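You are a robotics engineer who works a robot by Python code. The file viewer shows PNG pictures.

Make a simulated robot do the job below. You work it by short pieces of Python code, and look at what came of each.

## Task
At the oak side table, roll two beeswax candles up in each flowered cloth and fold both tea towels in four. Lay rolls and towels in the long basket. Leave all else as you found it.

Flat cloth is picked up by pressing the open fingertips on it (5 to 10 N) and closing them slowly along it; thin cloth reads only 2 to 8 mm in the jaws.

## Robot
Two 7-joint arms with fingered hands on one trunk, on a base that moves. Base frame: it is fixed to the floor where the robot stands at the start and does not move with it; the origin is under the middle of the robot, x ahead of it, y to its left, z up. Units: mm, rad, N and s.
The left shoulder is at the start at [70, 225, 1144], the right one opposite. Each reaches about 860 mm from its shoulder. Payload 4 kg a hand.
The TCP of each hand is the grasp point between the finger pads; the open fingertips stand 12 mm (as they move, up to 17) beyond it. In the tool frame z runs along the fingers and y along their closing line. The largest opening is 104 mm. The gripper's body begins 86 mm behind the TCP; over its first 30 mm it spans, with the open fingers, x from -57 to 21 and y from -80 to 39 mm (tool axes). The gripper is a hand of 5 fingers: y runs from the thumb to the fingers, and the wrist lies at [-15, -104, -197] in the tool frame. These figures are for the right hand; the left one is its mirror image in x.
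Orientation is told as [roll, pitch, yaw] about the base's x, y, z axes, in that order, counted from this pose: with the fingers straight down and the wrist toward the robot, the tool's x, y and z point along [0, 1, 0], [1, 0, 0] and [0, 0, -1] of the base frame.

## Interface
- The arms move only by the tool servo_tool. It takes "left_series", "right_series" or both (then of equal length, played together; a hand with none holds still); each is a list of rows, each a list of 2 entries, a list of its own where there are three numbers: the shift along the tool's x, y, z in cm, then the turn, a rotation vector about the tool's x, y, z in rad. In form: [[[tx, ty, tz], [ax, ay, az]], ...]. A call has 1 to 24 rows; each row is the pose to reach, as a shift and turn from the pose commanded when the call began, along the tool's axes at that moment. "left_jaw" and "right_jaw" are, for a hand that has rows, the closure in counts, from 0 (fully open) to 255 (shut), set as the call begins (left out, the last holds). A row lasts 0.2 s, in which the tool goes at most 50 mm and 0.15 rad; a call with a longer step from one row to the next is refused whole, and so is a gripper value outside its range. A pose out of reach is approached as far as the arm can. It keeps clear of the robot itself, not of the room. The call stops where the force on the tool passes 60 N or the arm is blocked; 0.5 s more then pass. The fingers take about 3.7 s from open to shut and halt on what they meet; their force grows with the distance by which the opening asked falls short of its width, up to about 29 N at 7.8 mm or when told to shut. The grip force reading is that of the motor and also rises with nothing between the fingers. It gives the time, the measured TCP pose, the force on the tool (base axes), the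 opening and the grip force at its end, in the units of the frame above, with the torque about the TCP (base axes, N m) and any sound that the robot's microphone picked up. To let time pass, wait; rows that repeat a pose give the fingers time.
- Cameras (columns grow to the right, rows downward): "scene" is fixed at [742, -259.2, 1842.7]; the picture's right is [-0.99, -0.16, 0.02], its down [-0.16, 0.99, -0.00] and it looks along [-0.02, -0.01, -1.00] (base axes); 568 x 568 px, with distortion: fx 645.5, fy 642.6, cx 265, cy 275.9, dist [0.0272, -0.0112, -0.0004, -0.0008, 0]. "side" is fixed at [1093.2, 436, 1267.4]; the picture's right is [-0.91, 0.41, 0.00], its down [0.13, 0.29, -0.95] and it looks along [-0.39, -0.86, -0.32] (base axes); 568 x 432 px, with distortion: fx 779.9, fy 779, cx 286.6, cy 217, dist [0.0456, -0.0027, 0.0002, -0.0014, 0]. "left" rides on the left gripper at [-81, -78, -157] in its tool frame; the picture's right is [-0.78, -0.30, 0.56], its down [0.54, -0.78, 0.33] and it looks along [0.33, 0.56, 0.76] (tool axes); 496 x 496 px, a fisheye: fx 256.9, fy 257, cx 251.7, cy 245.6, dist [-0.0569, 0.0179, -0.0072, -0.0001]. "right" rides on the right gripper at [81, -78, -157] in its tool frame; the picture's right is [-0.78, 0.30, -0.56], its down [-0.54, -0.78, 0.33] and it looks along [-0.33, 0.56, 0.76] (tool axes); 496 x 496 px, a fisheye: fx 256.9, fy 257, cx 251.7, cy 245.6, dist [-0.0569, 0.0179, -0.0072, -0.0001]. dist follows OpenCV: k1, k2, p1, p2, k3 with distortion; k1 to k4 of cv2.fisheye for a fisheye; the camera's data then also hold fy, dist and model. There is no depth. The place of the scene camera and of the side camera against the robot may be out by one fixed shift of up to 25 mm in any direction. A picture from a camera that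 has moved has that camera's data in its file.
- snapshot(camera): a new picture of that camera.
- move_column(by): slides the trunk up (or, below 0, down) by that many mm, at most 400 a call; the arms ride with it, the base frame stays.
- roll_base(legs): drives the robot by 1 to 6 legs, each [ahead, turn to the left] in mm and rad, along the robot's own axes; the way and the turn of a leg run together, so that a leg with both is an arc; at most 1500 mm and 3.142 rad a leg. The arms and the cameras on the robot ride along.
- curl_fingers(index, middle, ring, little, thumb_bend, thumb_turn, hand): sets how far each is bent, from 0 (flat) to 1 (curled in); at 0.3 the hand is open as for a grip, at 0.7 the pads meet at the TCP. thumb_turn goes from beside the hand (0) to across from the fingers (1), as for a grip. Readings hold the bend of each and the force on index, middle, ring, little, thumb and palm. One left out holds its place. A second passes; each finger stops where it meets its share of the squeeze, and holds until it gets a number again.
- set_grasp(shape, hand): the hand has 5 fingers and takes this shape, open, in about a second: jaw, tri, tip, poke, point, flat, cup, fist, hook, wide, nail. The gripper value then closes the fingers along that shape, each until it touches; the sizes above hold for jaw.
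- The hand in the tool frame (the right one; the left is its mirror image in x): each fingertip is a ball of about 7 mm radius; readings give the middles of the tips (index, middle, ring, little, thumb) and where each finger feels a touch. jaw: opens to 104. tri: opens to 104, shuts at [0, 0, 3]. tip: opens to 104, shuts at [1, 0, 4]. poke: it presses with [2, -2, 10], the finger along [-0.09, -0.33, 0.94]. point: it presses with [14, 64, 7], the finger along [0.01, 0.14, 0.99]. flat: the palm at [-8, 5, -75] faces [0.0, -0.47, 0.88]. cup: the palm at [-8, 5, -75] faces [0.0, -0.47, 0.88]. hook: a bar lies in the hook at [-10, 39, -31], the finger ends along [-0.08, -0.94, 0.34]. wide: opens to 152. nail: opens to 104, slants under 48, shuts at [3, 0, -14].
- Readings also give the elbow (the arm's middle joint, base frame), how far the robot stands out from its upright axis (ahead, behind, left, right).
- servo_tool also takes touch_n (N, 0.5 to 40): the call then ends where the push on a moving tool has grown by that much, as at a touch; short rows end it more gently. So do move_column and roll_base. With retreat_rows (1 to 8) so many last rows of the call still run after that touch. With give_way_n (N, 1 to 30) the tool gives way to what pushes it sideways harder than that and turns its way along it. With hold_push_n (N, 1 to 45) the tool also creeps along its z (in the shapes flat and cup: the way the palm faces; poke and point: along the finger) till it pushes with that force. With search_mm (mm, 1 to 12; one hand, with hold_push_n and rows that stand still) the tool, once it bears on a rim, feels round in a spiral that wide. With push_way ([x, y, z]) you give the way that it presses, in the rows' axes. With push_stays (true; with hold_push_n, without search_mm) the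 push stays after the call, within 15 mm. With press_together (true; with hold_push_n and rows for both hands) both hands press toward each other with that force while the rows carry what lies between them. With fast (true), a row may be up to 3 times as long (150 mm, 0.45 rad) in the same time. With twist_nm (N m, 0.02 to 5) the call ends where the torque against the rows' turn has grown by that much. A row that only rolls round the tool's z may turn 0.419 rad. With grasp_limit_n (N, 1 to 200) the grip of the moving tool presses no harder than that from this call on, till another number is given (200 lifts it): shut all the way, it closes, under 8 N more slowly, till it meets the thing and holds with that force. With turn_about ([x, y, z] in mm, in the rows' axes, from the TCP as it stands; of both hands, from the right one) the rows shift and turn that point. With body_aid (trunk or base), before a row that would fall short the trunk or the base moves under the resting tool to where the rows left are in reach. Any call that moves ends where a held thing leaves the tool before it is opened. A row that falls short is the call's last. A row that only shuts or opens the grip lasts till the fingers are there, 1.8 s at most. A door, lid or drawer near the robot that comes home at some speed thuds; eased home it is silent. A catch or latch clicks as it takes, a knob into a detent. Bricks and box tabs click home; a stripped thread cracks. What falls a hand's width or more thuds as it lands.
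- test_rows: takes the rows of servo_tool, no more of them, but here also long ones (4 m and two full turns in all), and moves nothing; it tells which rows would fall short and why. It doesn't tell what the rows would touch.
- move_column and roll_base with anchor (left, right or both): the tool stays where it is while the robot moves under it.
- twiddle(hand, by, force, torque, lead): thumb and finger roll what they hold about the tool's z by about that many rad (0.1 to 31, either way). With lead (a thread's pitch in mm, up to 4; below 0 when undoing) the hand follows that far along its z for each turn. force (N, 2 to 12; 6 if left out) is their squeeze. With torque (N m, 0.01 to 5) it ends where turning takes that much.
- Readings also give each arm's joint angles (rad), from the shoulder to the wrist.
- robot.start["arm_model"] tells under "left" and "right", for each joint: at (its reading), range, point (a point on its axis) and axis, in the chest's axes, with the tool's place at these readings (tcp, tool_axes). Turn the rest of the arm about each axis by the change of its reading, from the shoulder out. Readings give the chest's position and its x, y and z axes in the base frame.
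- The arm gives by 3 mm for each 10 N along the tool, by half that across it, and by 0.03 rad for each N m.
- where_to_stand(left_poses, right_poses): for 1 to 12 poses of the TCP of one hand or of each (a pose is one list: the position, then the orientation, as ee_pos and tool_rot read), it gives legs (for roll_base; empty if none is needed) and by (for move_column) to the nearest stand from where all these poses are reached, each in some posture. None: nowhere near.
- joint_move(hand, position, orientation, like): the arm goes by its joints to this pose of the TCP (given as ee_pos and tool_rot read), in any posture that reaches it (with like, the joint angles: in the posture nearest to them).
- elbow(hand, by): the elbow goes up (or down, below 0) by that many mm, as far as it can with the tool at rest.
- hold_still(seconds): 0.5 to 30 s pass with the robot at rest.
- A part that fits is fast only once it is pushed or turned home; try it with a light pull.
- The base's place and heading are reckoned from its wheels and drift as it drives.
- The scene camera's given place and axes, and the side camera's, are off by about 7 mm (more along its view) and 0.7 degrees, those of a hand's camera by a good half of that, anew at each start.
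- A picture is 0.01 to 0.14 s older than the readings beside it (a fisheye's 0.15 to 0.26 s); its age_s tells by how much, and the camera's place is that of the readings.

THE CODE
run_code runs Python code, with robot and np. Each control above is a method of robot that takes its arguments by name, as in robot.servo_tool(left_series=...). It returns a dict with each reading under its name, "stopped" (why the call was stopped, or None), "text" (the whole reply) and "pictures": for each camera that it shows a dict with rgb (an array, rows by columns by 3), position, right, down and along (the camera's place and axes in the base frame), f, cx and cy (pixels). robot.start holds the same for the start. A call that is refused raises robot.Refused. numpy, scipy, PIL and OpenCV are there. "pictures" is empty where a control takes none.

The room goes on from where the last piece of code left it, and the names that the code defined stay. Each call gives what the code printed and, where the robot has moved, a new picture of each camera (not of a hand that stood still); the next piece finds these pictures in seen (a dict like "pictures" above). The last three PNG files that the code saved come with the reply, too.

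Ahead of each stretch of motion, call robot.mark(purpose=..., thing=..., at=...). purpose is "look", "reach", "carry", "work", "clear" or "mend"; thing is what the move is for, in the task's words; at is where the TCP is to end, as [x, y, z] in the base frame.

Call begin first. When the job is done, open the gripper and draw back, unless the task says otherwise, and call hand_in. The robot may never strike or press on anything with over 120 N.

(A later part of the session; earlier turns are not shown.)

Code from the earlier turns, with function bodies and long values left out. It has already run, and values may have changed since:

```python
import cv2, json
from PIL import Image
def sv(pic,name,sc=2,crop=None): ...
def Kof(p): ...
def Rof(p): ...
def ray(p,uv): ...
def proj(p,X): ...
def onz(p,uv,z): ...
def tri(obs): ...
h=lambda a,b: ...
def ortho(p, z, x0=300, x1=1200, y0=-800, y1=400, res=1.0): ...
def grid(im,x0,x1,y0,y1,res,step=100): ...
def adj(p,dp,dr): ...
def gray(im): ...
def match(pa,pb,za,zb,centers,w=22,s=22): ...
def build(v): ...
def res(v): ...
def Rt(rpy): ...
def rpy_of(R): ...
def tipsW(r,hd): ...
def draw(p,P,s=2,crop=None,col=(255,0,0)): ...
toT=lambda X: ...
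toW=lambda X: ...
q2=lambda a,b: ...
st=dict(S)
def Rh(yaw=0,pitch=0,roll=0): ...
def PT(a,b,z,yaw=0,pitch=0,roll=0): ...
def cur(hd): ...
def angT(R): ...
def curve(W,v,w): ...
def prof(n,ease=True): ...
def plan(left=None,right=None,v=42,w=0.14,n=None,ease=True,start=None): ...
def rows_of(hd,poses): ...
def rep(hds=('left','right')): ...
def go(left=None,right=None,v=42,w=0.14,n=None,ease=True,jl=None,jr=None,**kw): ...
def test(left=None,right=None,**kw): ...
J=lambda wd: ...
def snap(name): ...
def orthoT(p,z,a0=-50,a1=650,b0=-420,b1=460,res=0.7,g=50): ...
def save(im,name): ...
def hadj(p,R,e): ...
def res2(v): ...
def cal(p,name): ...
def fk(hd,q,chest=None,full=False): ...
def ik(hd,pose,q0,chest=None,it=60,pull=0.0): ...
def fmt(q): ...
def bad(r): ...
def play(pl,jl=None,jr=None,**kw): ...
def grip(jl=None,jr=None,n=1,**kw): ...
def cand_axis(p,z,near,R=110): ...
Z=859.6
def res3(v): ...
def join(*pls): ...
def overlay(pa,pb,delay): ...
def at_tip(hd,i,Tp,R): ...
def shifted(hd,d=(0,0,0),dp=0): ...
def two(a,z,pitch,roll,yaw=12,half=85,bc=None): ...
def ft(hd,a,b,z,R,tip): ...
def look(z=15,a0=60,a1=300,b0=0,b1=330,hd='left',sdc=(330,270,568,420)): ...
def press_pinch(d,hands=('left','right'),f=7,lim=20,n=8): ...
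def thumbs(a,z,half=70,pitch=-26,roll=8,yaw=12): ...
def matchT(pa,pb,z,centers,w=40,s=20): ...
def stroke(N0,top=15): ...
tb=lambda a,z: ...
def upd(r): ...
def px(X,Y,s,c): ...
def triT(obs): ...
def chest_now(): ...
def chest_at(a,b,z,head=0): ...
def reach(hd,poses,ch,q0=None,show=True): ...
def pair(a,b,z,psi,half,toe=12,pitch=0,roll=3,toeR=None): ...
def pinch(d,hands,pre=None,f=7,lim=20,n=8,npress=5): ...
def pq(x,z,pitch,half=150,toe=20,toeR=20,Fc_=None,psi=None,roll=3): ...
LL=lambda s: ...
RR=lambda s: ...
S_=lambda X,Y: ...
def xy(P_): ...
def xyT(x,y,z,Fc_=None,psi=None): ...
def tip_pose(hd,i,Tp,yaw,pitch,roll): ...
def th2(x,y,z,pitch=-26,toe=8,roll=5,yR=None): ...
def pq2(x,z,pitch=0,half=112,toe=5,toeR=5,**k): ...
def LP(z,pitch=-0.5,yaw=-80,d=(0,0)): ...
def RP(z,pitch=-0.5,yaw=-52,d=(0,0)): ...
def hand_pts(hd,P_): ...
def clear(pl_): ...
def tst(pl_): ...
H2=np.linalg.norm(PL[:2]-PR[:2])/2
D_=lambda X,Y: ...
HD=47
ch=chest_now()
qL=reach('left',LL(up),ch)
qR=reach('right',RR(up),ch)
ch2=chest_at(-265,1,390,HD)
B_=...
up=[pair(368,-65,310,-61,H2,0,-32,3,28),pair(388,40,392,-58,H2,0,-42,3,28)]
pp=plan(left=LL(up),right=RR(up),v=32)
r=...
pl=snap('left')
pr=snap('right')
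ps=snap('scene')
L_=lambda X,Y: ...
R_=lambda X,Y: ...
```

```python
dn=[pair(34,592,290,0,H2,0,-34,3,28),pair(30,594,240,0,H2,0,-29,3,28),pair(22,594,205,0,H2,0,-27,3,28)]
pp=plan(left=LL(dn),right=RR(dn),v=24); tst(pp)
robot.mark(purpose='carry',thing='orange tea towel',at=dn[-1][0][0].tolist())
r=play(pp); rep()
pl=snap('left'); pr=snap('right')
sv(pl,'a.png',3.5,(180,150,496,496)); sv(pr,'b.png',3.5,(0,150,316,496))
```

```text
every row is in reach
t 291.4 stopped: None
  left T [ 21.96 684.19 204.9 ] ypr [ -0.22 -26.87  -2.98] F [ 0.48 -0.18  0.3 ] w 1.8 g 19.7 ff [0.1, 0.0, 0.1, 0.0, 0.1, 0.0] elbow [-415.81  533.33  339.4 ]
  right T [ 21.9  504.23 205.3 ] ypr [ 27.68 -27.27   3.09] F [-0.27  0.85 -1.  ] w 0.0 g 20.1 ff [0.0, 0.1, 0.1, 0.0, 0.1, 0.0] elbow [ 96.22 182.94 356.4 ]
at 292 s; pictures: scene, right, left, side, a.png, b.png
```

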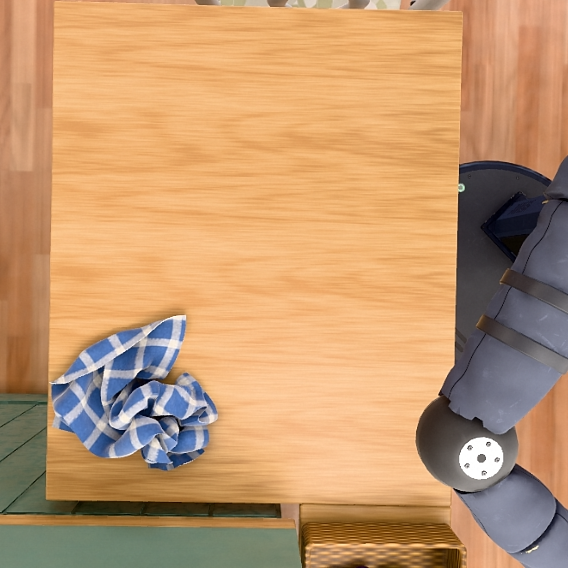

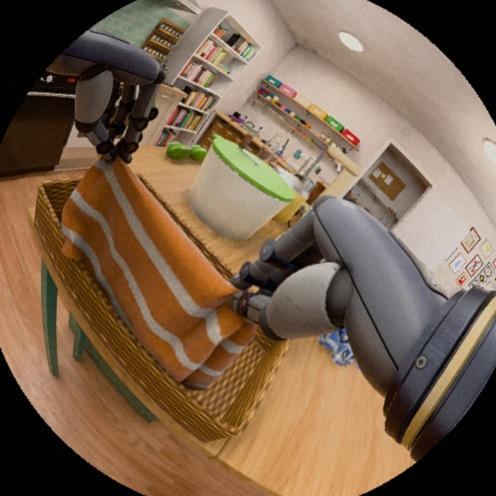

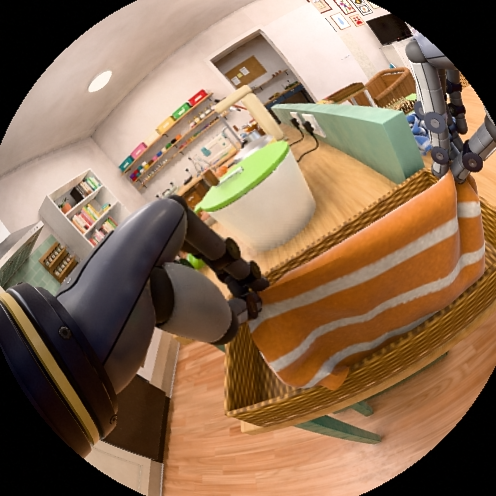

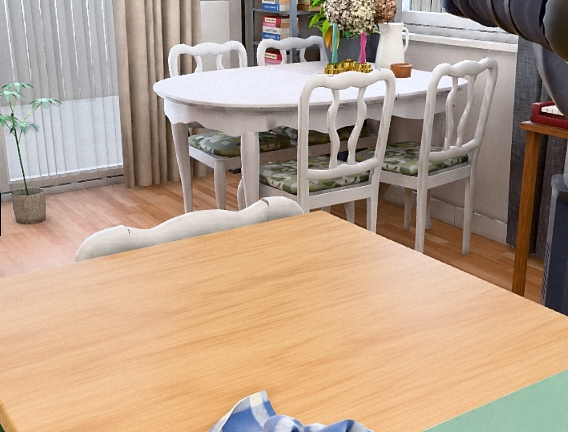

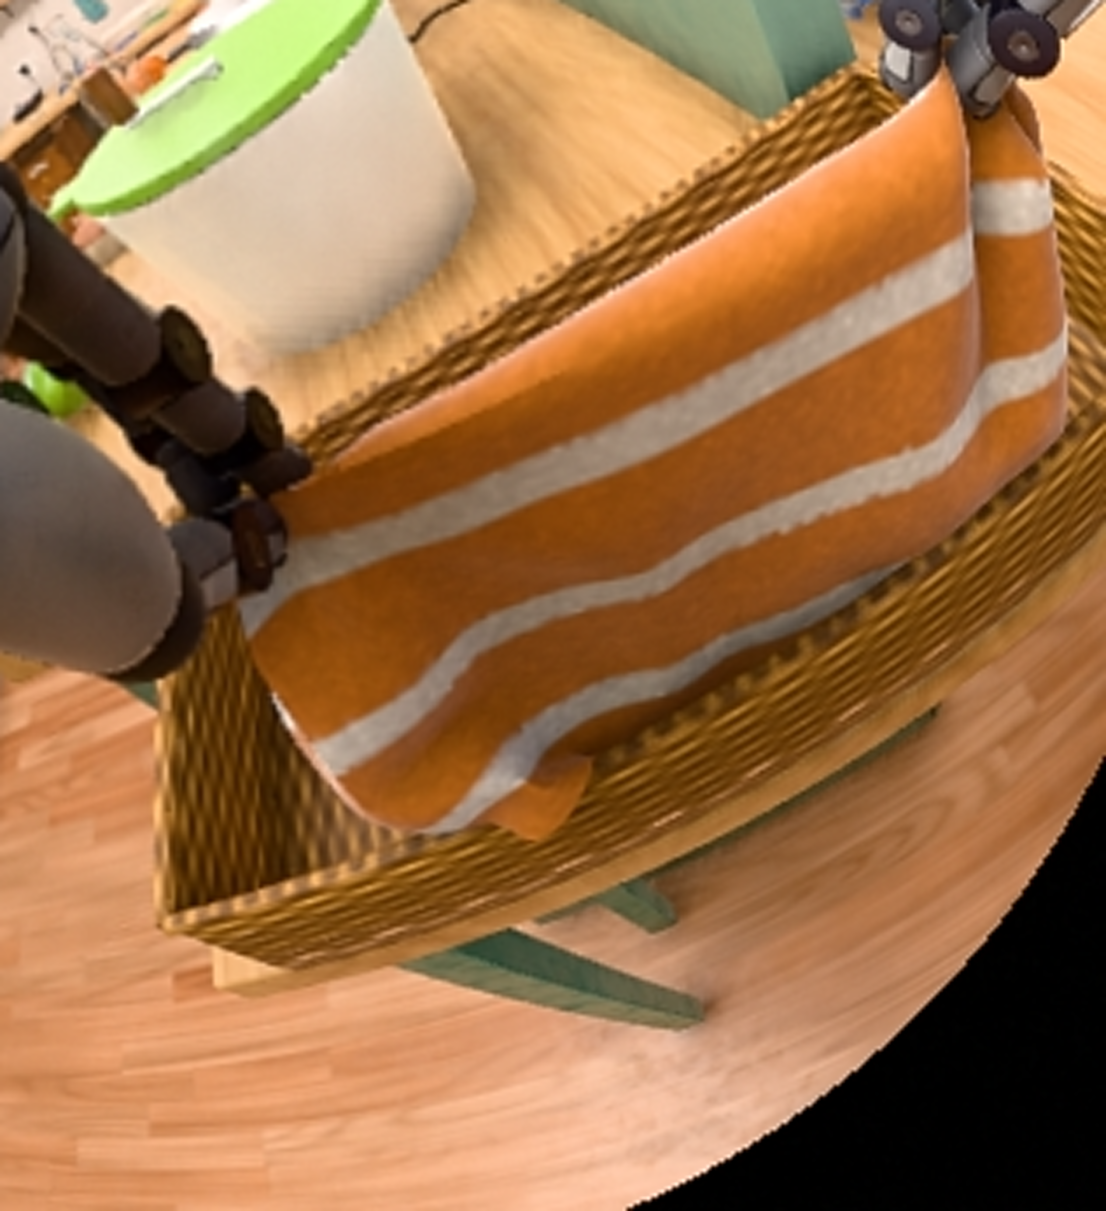

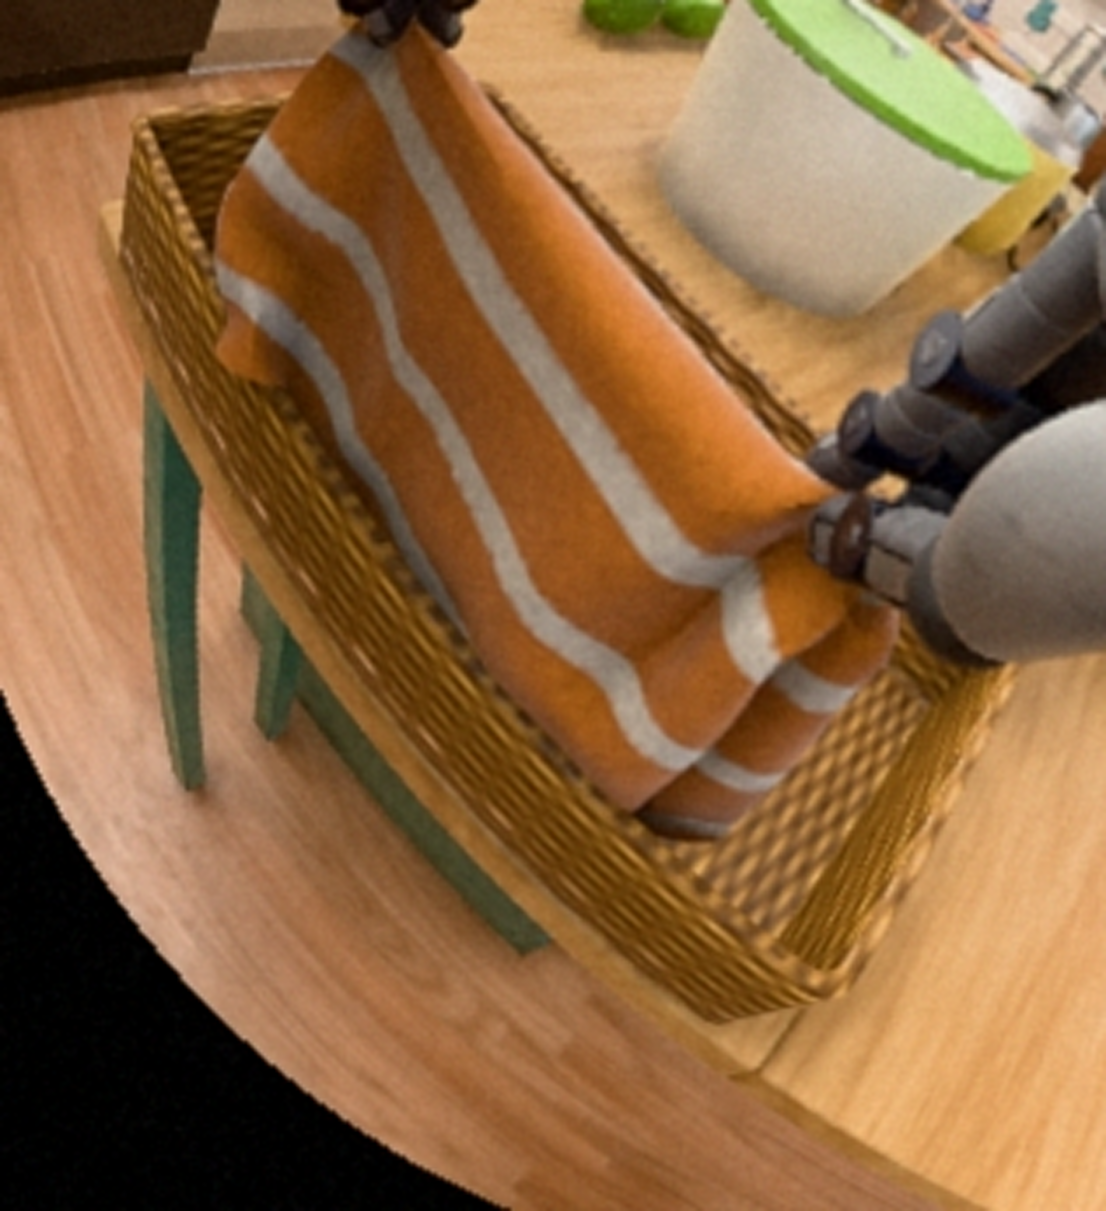

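```python
dn=[pair(48,594,192,0,H2,0,-27,3,28),pair(105,594,132,0,H2,-4,-26,3,28),pair(160,594,78,0,H2,-8,-26,3,26)]
pp=plan(left=LL(dn),right=RR(dn),v=18); tst(pp); print(clear(pp))
robot.mark(purpose='carry',thing='orange tea towel',at=dn[-1][0][0].tolist())
r=play(pp); rep()
pl=snap('left'); pr=snap('right')
sv(pl,'a.png',3.5,(140,120,496,496)); sv(pr,'b.png',3.5,(0,120,356,496))
save(np.vstack([orthoT(pl,42,-30,260,400,820,0.5,20),orthoT(pr,42,-30,260,400,820,0.5,20)]),'c.png')
```

```text
every row is in reach
[60, 60, 59, 57, 54, 52, 50, 48, 45, 42, 39, 38]
t 295.4 stopped: None
  left T [159.65 683.91  78.  ] ypr [  8.2  -26.01  -3.09] F [-0.32 -0.76 -1.1 ] w 1.8 g 19.7 ff [0.0, 0.0, 0.0, 0.0, 0.1, 0.1] elbow [-262.37  498.62  276.4 ]
  right T [159.62 503.54  76.8 ] ypr [ 26.08 -25.67   2.92] F [ 1.5  -1.36  1.  ] w 0.0 g 19.9 ff [0.1, 0.0, 0.1, 0.1, 0.0, 0.0] elbow [140.8  126.17 265.4 ]
at 295 s; pictures: scene, right, left, side, a.png, b.png, c.png
```

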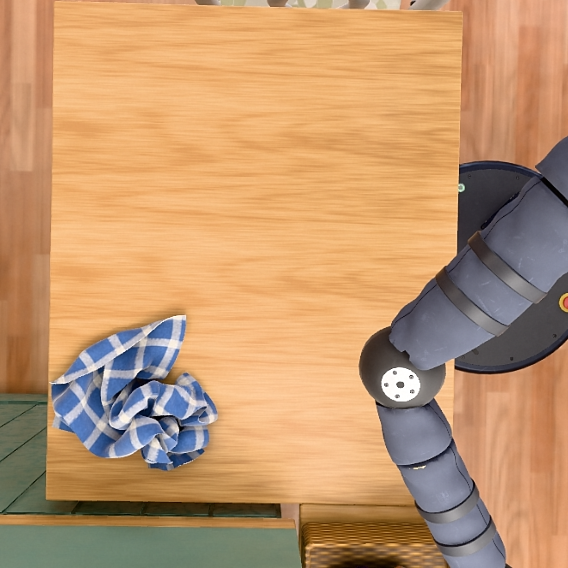

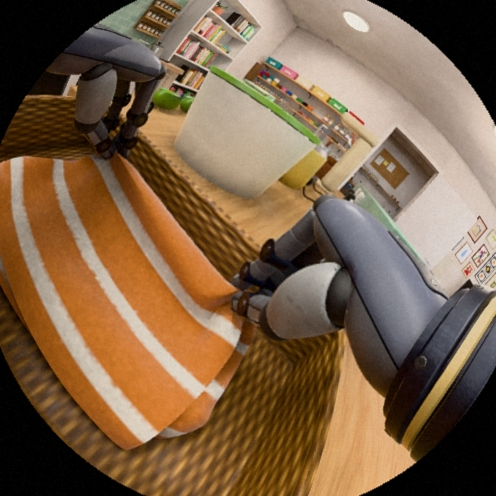

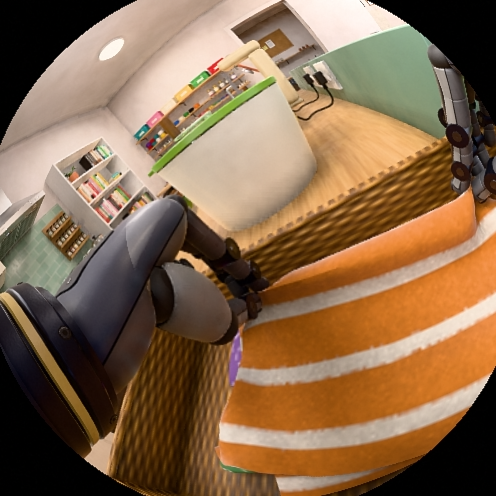

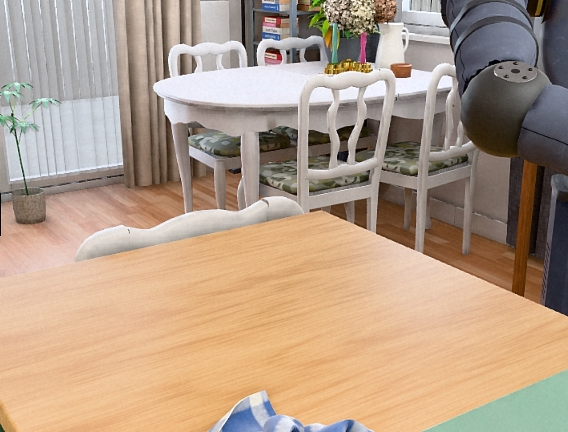

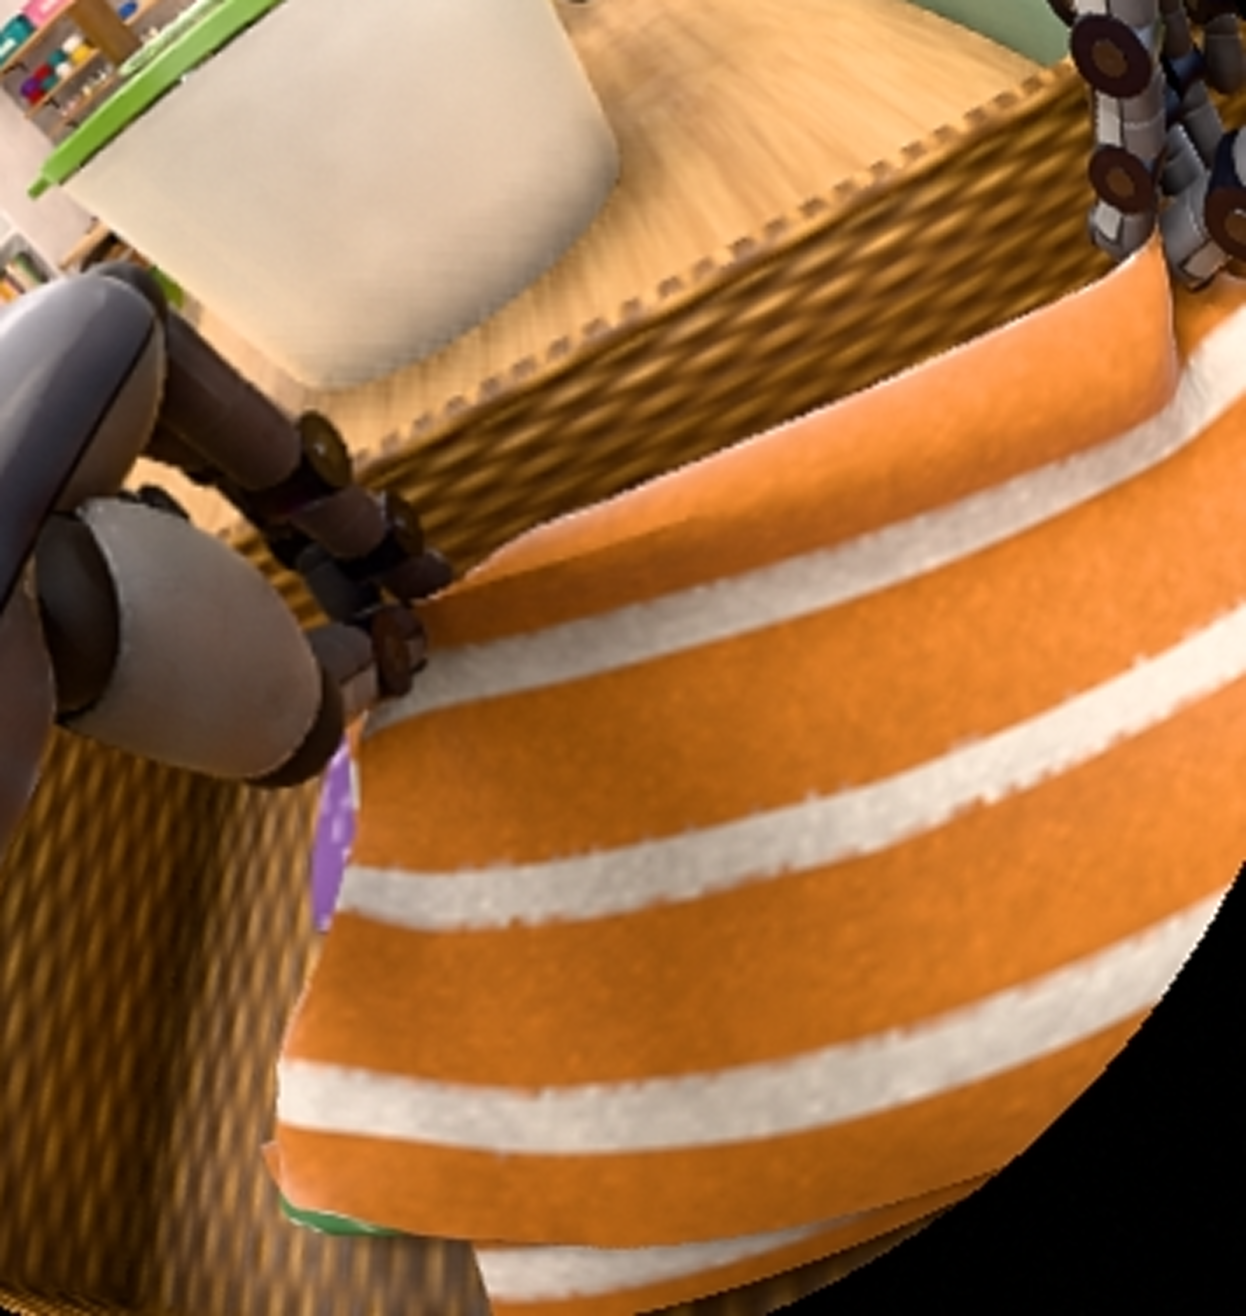

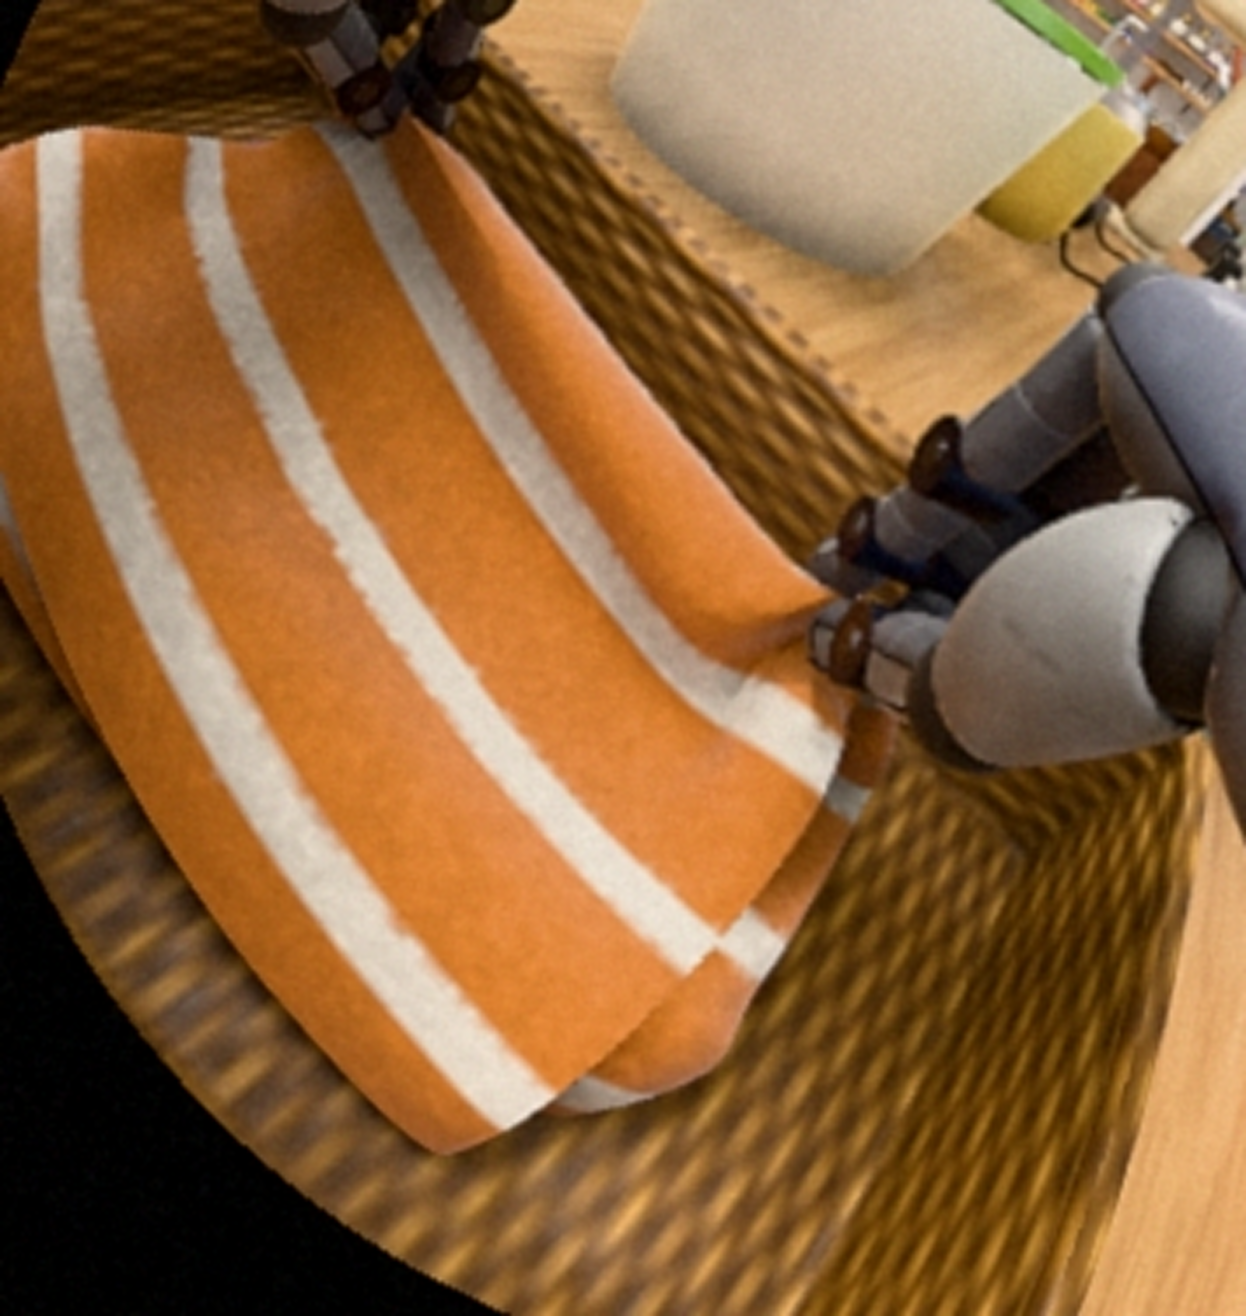

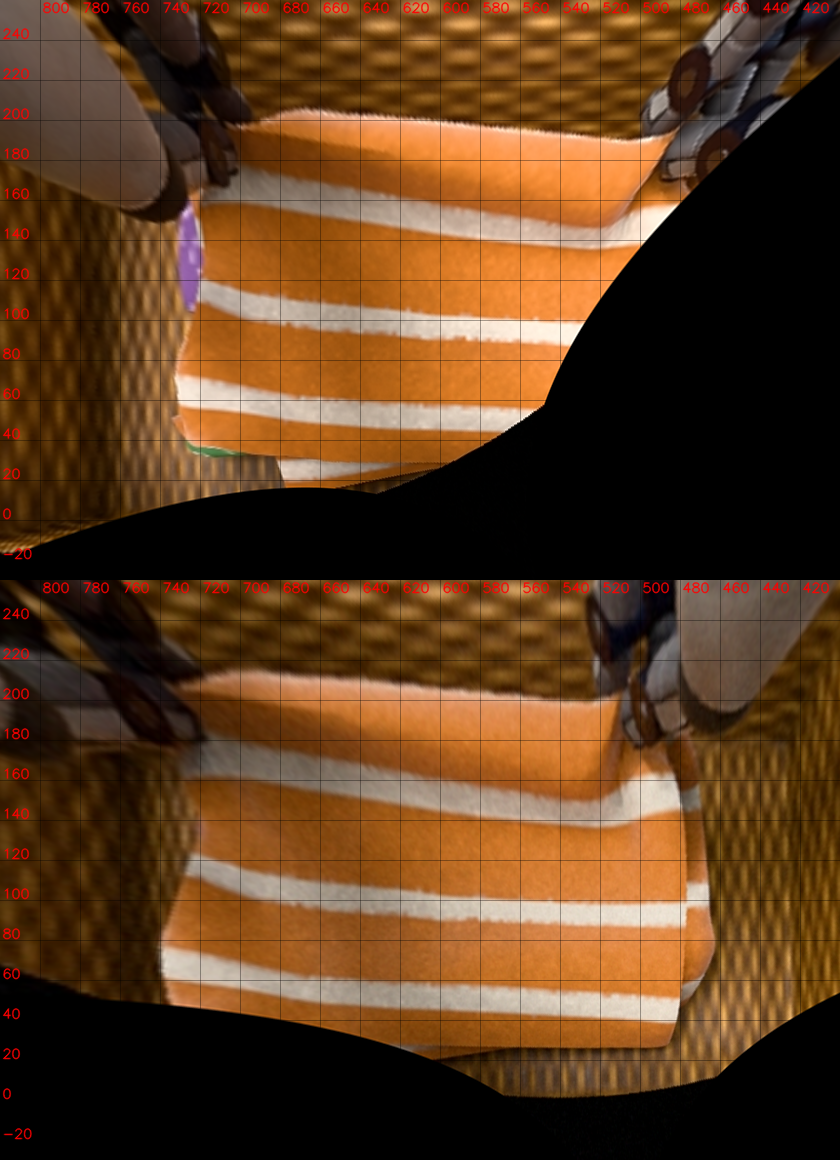

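```python
pl=snap('left'); pr=snap('right')
im=pl['rgb'][310:496,190:360].astype(float); im=np.clip(255*(im/255)**0.7,0,255).astype(np.uint8)
Image.fromarray(cv2.resize(im,None,fx=7,fy=7,interpolation=cv2.INTER_CUBIC)).save('a.png')
for nm,uv,zs in [('inner corner',(281,497),(8,20,30)),('inner edge',(276,477),(8,20,30)),('top corner',(222,463),(36,42)),('bit',(216,447),(25,35))]:
    print(nm,[np.round(toT(onz(pl,uv,Z+z_))).tolist() for z_ in zs])
```

```text
inner corner [[11.0, 696.0, 8.0], [12.0, 690.0, 20.0], [14.0, 684.0, 30.0]]
inner edge [[29.0, 702.0, 8.0], [29.0, 694.0, 20.0], [30.0, 688.0, 30.0]]
top corner [[38.0, 730.0, 36.0], [38.0, 725.0, 42.0]]
bit [[53.0, 749.0, 25.0], [52.0, 739.0, 35.0]]
at 295 s; pictures: a.png
```

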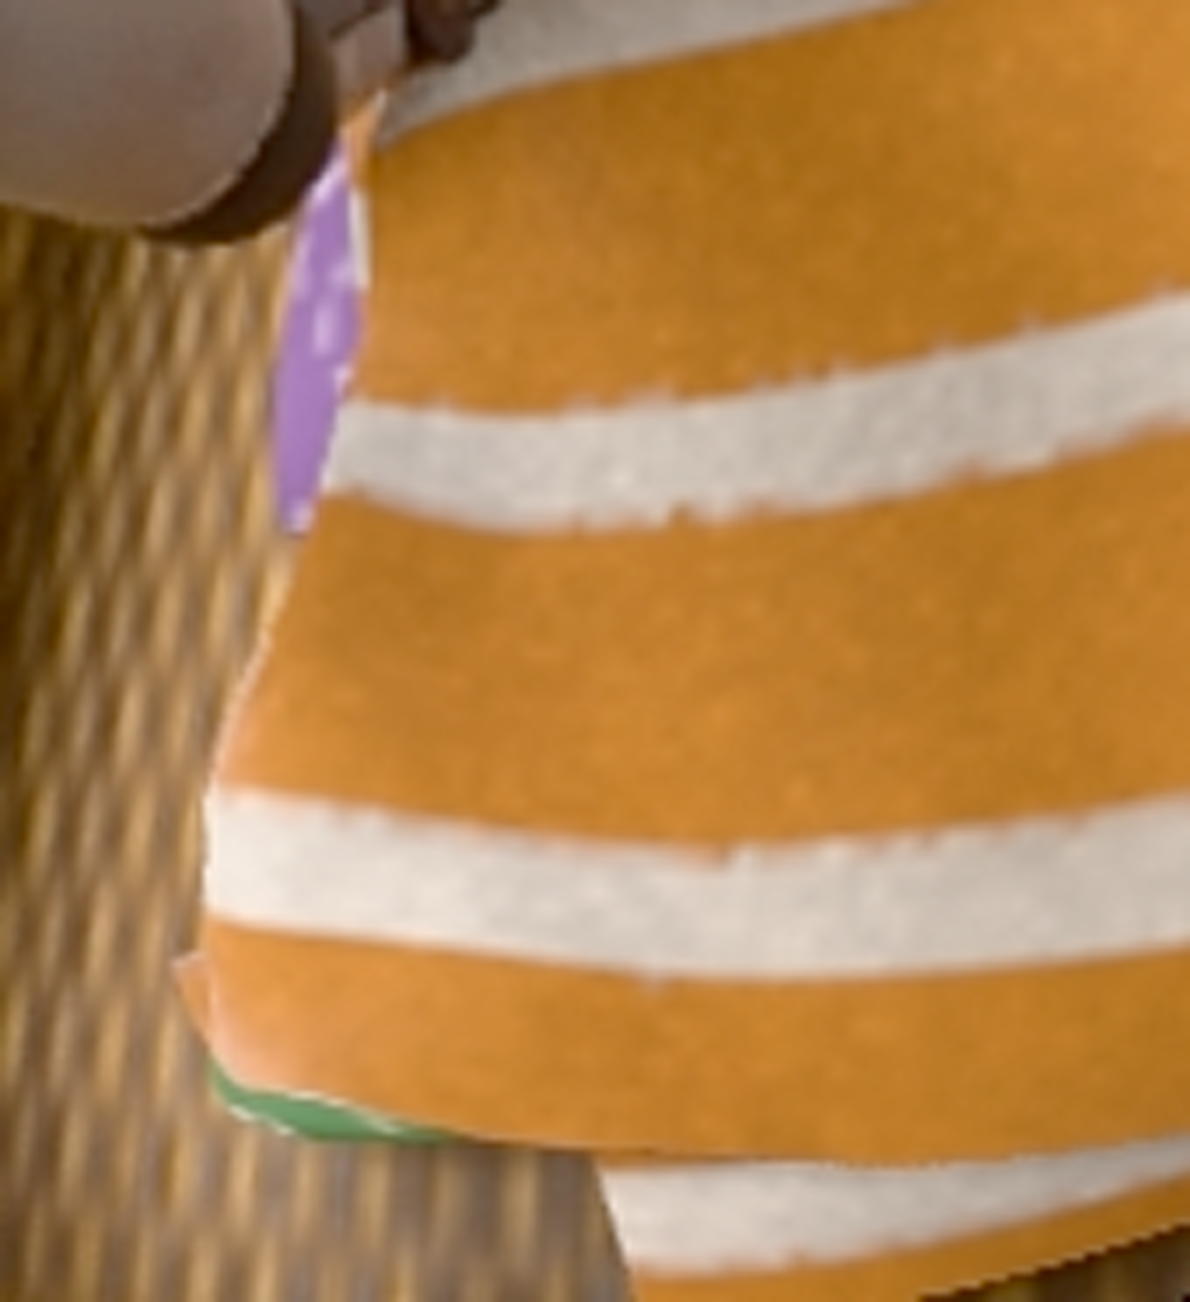

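```python
s_=[pair(175,594,61,0,H2,-8,-28,3,24)]
robot.mark(purpose='carry',thing='orange tea towel',at=s_[-1][0][0].tolist())
r=go(left=LL(s_),right=RR(s_),v=12); rep()
robot.mark(purpose='clear',thing='orange tea towel',at=toW([140,670,150]).tolist())
r=grip(jl=J(24),jr=J(24)); rep()
s_=[pair(174,594,90,0,H2,-8,-24,3,24),pair(140,585,160,0,H2+4,-6,-8,3,22)]
pp=plan(left=LL(s_),right=RR(s_),v=22); tst(pp); print(clear(pp))
r=play(pp); rep()
pl=snap('left'); pr=snap('right')
sv(pl,'a.png',3.5,(140,160,496,496)); sv(pr,'b.png',3.5,(0,160,356,496))
save(np.vstack([orthoT(pl,42,-30,260,400,820,0.5,20),orthoT(pr,42,-30,260,400,820,0.5,20)]),'c.png')
```

```text
t 296.2 stopped: None
  left T [176.17 683.39  61.2 ] ypr [  8.09 -27.79  -3.09] F [-1.15 -0.83  0.  ] w 1.8 g 19.8 ff [0.1, 0.0, 0.1, 0.0, 0.0, 0.0] elbow [-231.84  480.57  265.4 ]
  right T [174.71 504.16  62.  ] ypr [ 24.19 -27.79   2.98] F [0.38 0.45 0.8 ] w 0.0 g 19.7 ff [0.0, 0.1, 0.0, 0.0, 0.0, 0.0] elbow [133.73 126.29 257.4 ]
t 297.4 stopped: None
  left T [175.58 684.09  61.3 ] ypr [  8.09 -27.79  -2.98] F [-0.51 -0.63 -0.3 ] w 24.8 g 0.1 ff [0.0, 0.0, 0.1, 0.0, 0.0, 0.1] elbow [-231.84  480.57  265.4 ]
  right T [174.94 504.33  61.7 ] ypr [ 24.19 -27.79   2.92] F [ 0.86 -0.95  0.  ] w 25.2 g 0.0 ff [0.0, 0.1, 0.0, 0.1, 0.0, 0.0] elbow [133.73 126.29 257.4 ]
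every row is in reach
[33, 31, 30, 29, 29, 29, 28]
t 299.5 stopped: None
  left T [138.88 679.44 159.4 ] ypr [ 6.03 -8.42 -2.81] F [ 2.01 -1.34 -0.3 ] w 24.6 g 0.1 ff [0.1, 0.1, 0.0, 0.0, 0.0, 0.1] elbow [-249.65  514.81  365.4 ]
  right T [138.99 491.05 160.  ] ypr [22.18 -8.42  2.92] F [-0.73  0.52 -0.6 ] w 25.0 g 0.0 ff [0.0, 0.0, 0.0, 0.1, 0.0, 0.1] elbow [150.44 135.77 306.4 ]
at 299 s; pictures: scene, right, left, side, a.png, b.png, c.png
```

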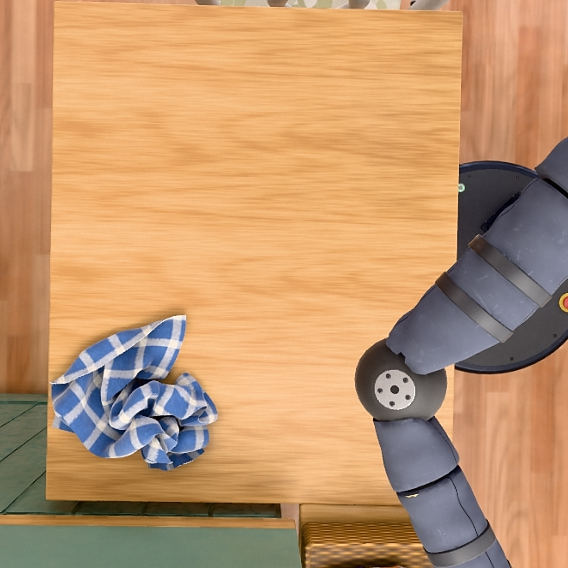

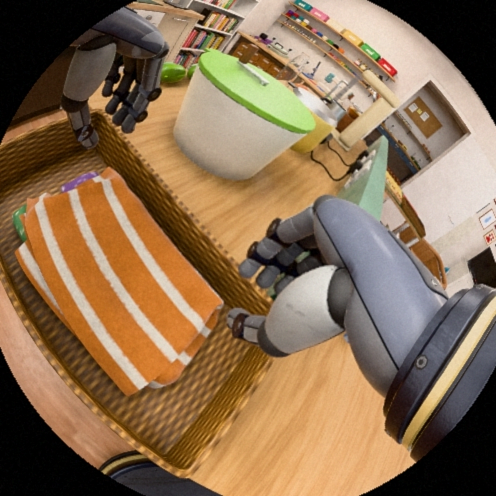

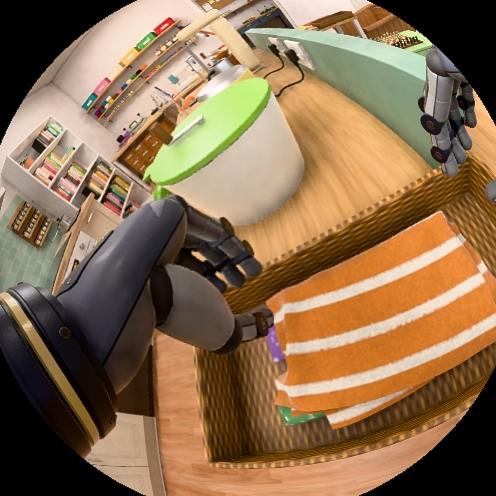

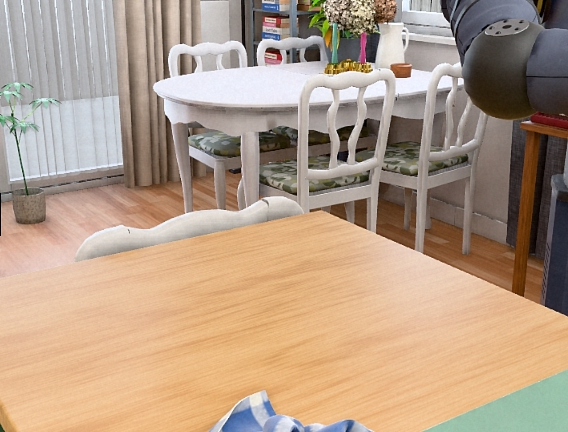

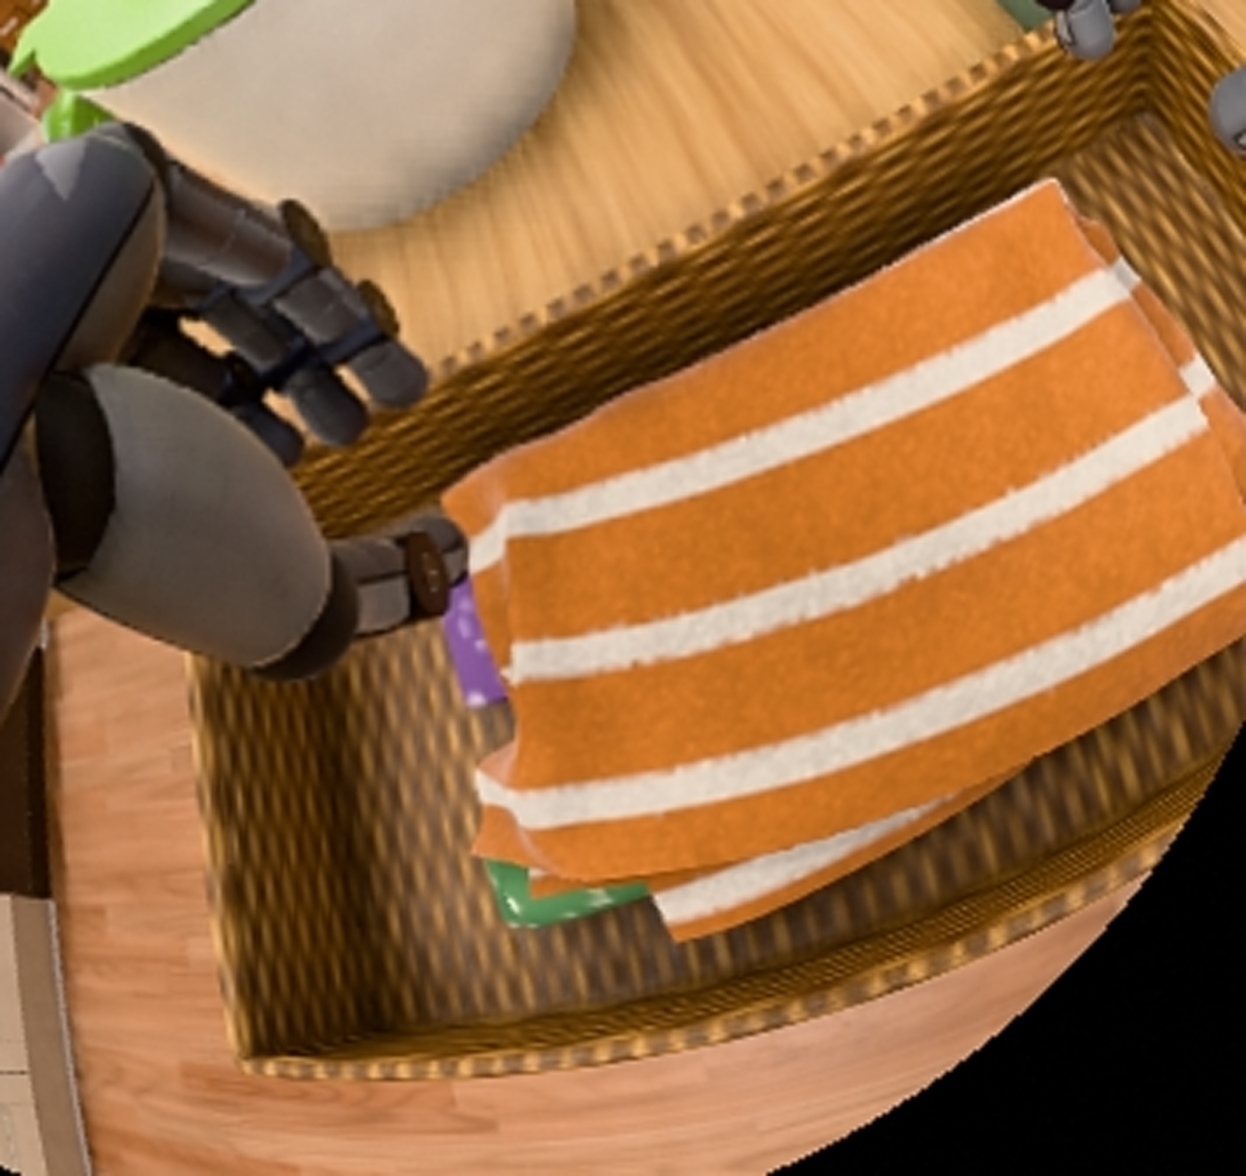

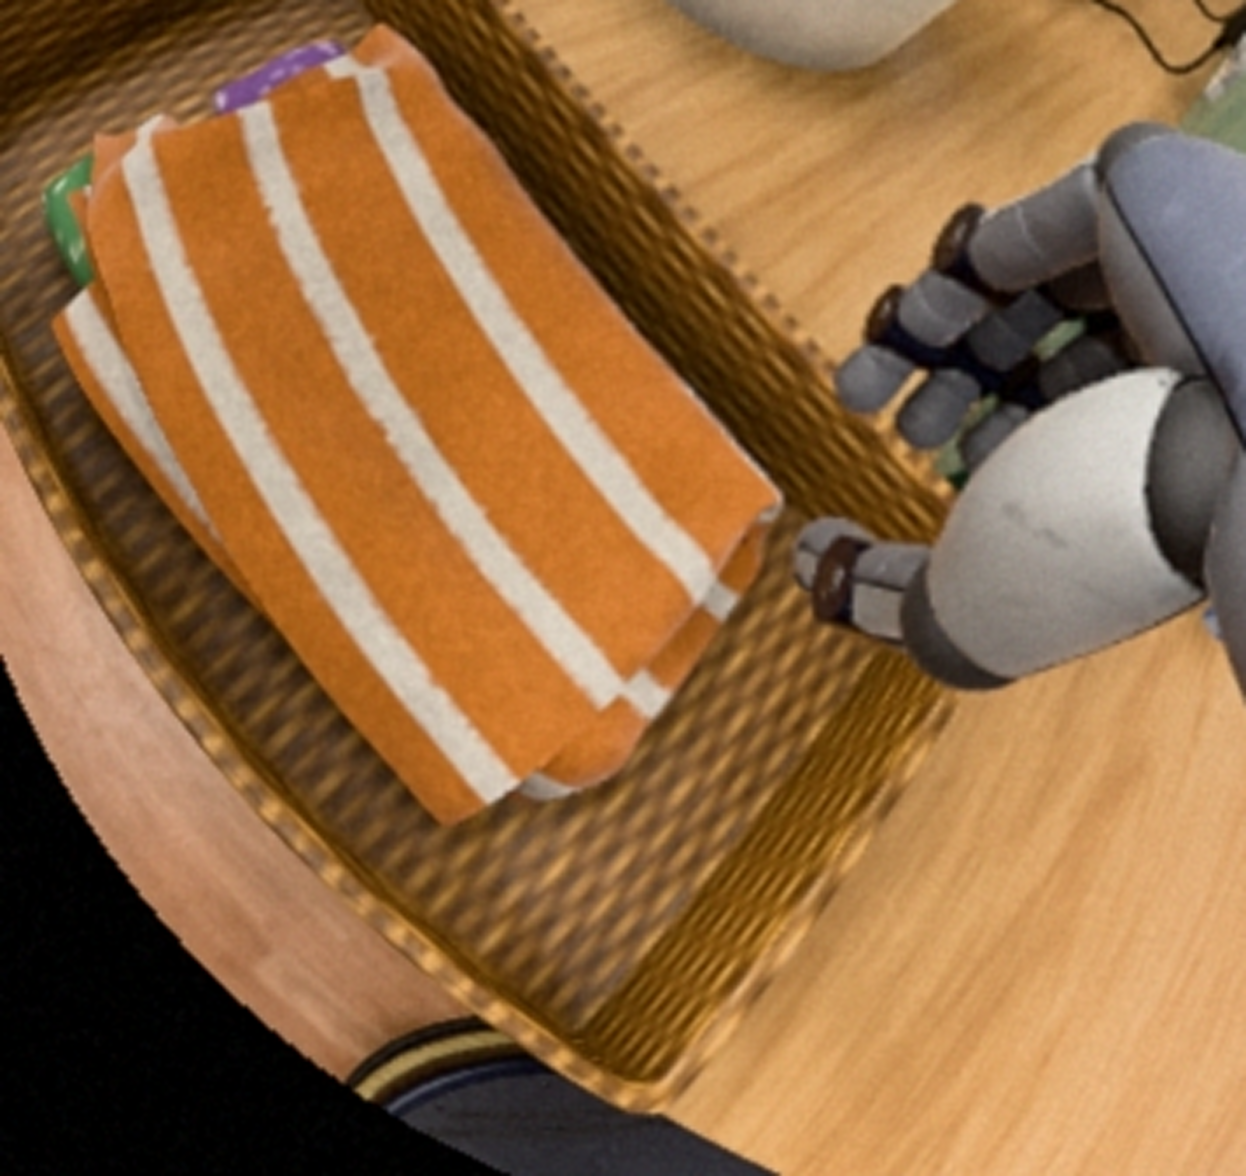

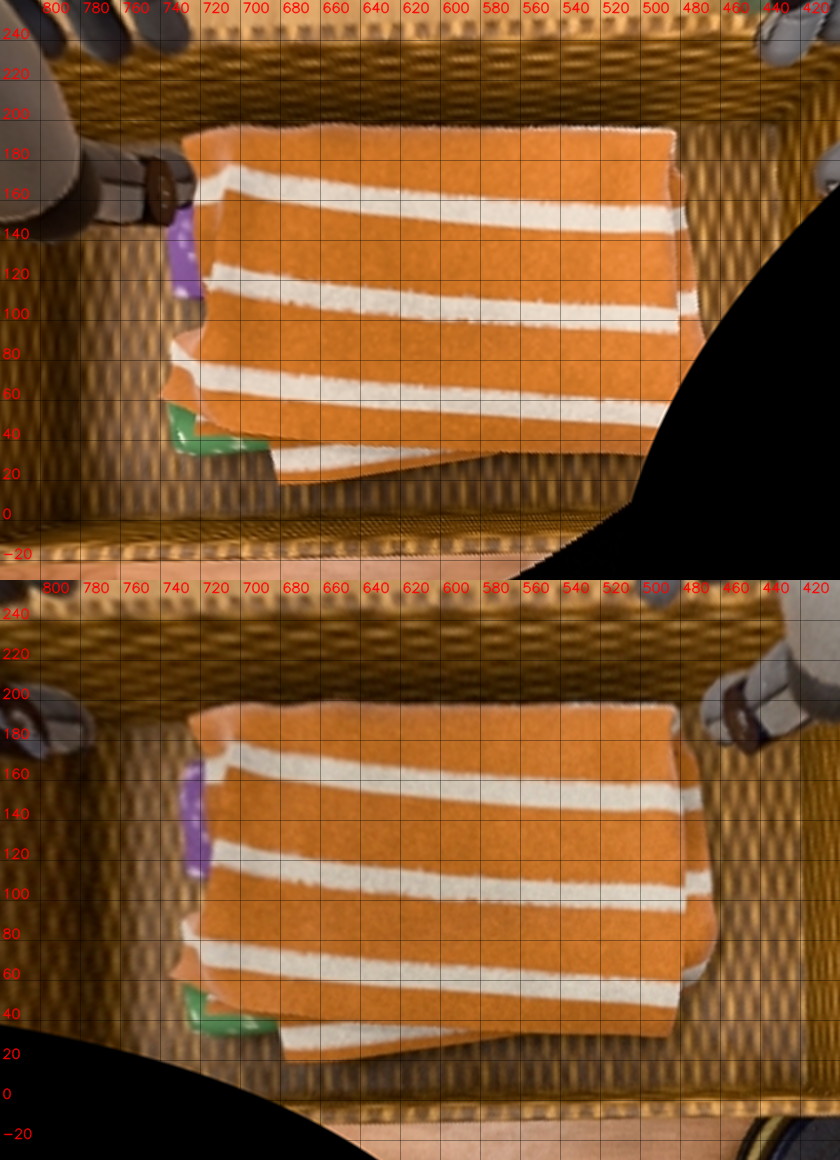

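```python
L_=lambda X,Y:(pl,px(X,Y,3.5,(140,160))); R_=lambda X,Y:(pr,px(X,Y,3.5,(0,160)))
for nm,obs in [('front outer',[L_(473,853),R_(95,136)]),('back outer',[L_(532,896),R_(70,193)]),('back inner',[L_(676,941),R_(52,325)]),('s2 left',[L_(513,663),R_(257,108)]),('s1 bend',[L_(520,812),R_(137,160)]),('s1 end',[L_(478,786),R_(152,120)]),
               ('s3 bend',[L_(506,520),R_(370,75)]),('far left',[L_(442,497),R_(382,25)]),('far right',[L_(1057,180),R_(782,498)]),('s2 right',[L_(1200,412),R_(612,697)]),('s3 right',[L_(1120,280),R_(703,590)]),('cross',[L_(1035,760),R_(265,610)])]:
    print(nm,*triT(obs))
ims=[]
for z_ in (36,44,52):
    A=orthoT(pl,z_,10,130,600,750,0.35,20).astype(int); B=orthoT(pr,z_,10,130,600,750,0.35,20).astype(int); ims.append(((A+B)//2).astype(np.uint8))
save(np.hstack(ims),'a.png')
```

```text
front outer [ 63.6 748.9  25. ] [1.1, 1.1]
back outer [ 44.4 728.4  28.3] [1.5, 1.5]
back inner [ 18.2 684.   29.4] [1.2, 1.2]
s2 left [125.7 716.1  36.1] [1.9, 1.9]
s1 bend [ 75.4 729.   24.5] [1.8, 1.8]
s1 end [ 88.1 742.5  25.1] [1.6, 1.6]
s3 bend [177.1 709.4  33.5] [1.0, 1.0]
far left [198.3 734.7  29.1] [0.9, 0.9]
far right [191.  484.1  48.1] [1.4, 1.4]
s2 right [101.7 476.7  31.9] [1.1, 1.1]
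s3 right [153.7 479.2  32. ] [0.1, 0.1]
cross [ 33.6 567.   20.7] [1.4, 1.4]
at 299 s; pictures: a.png
```

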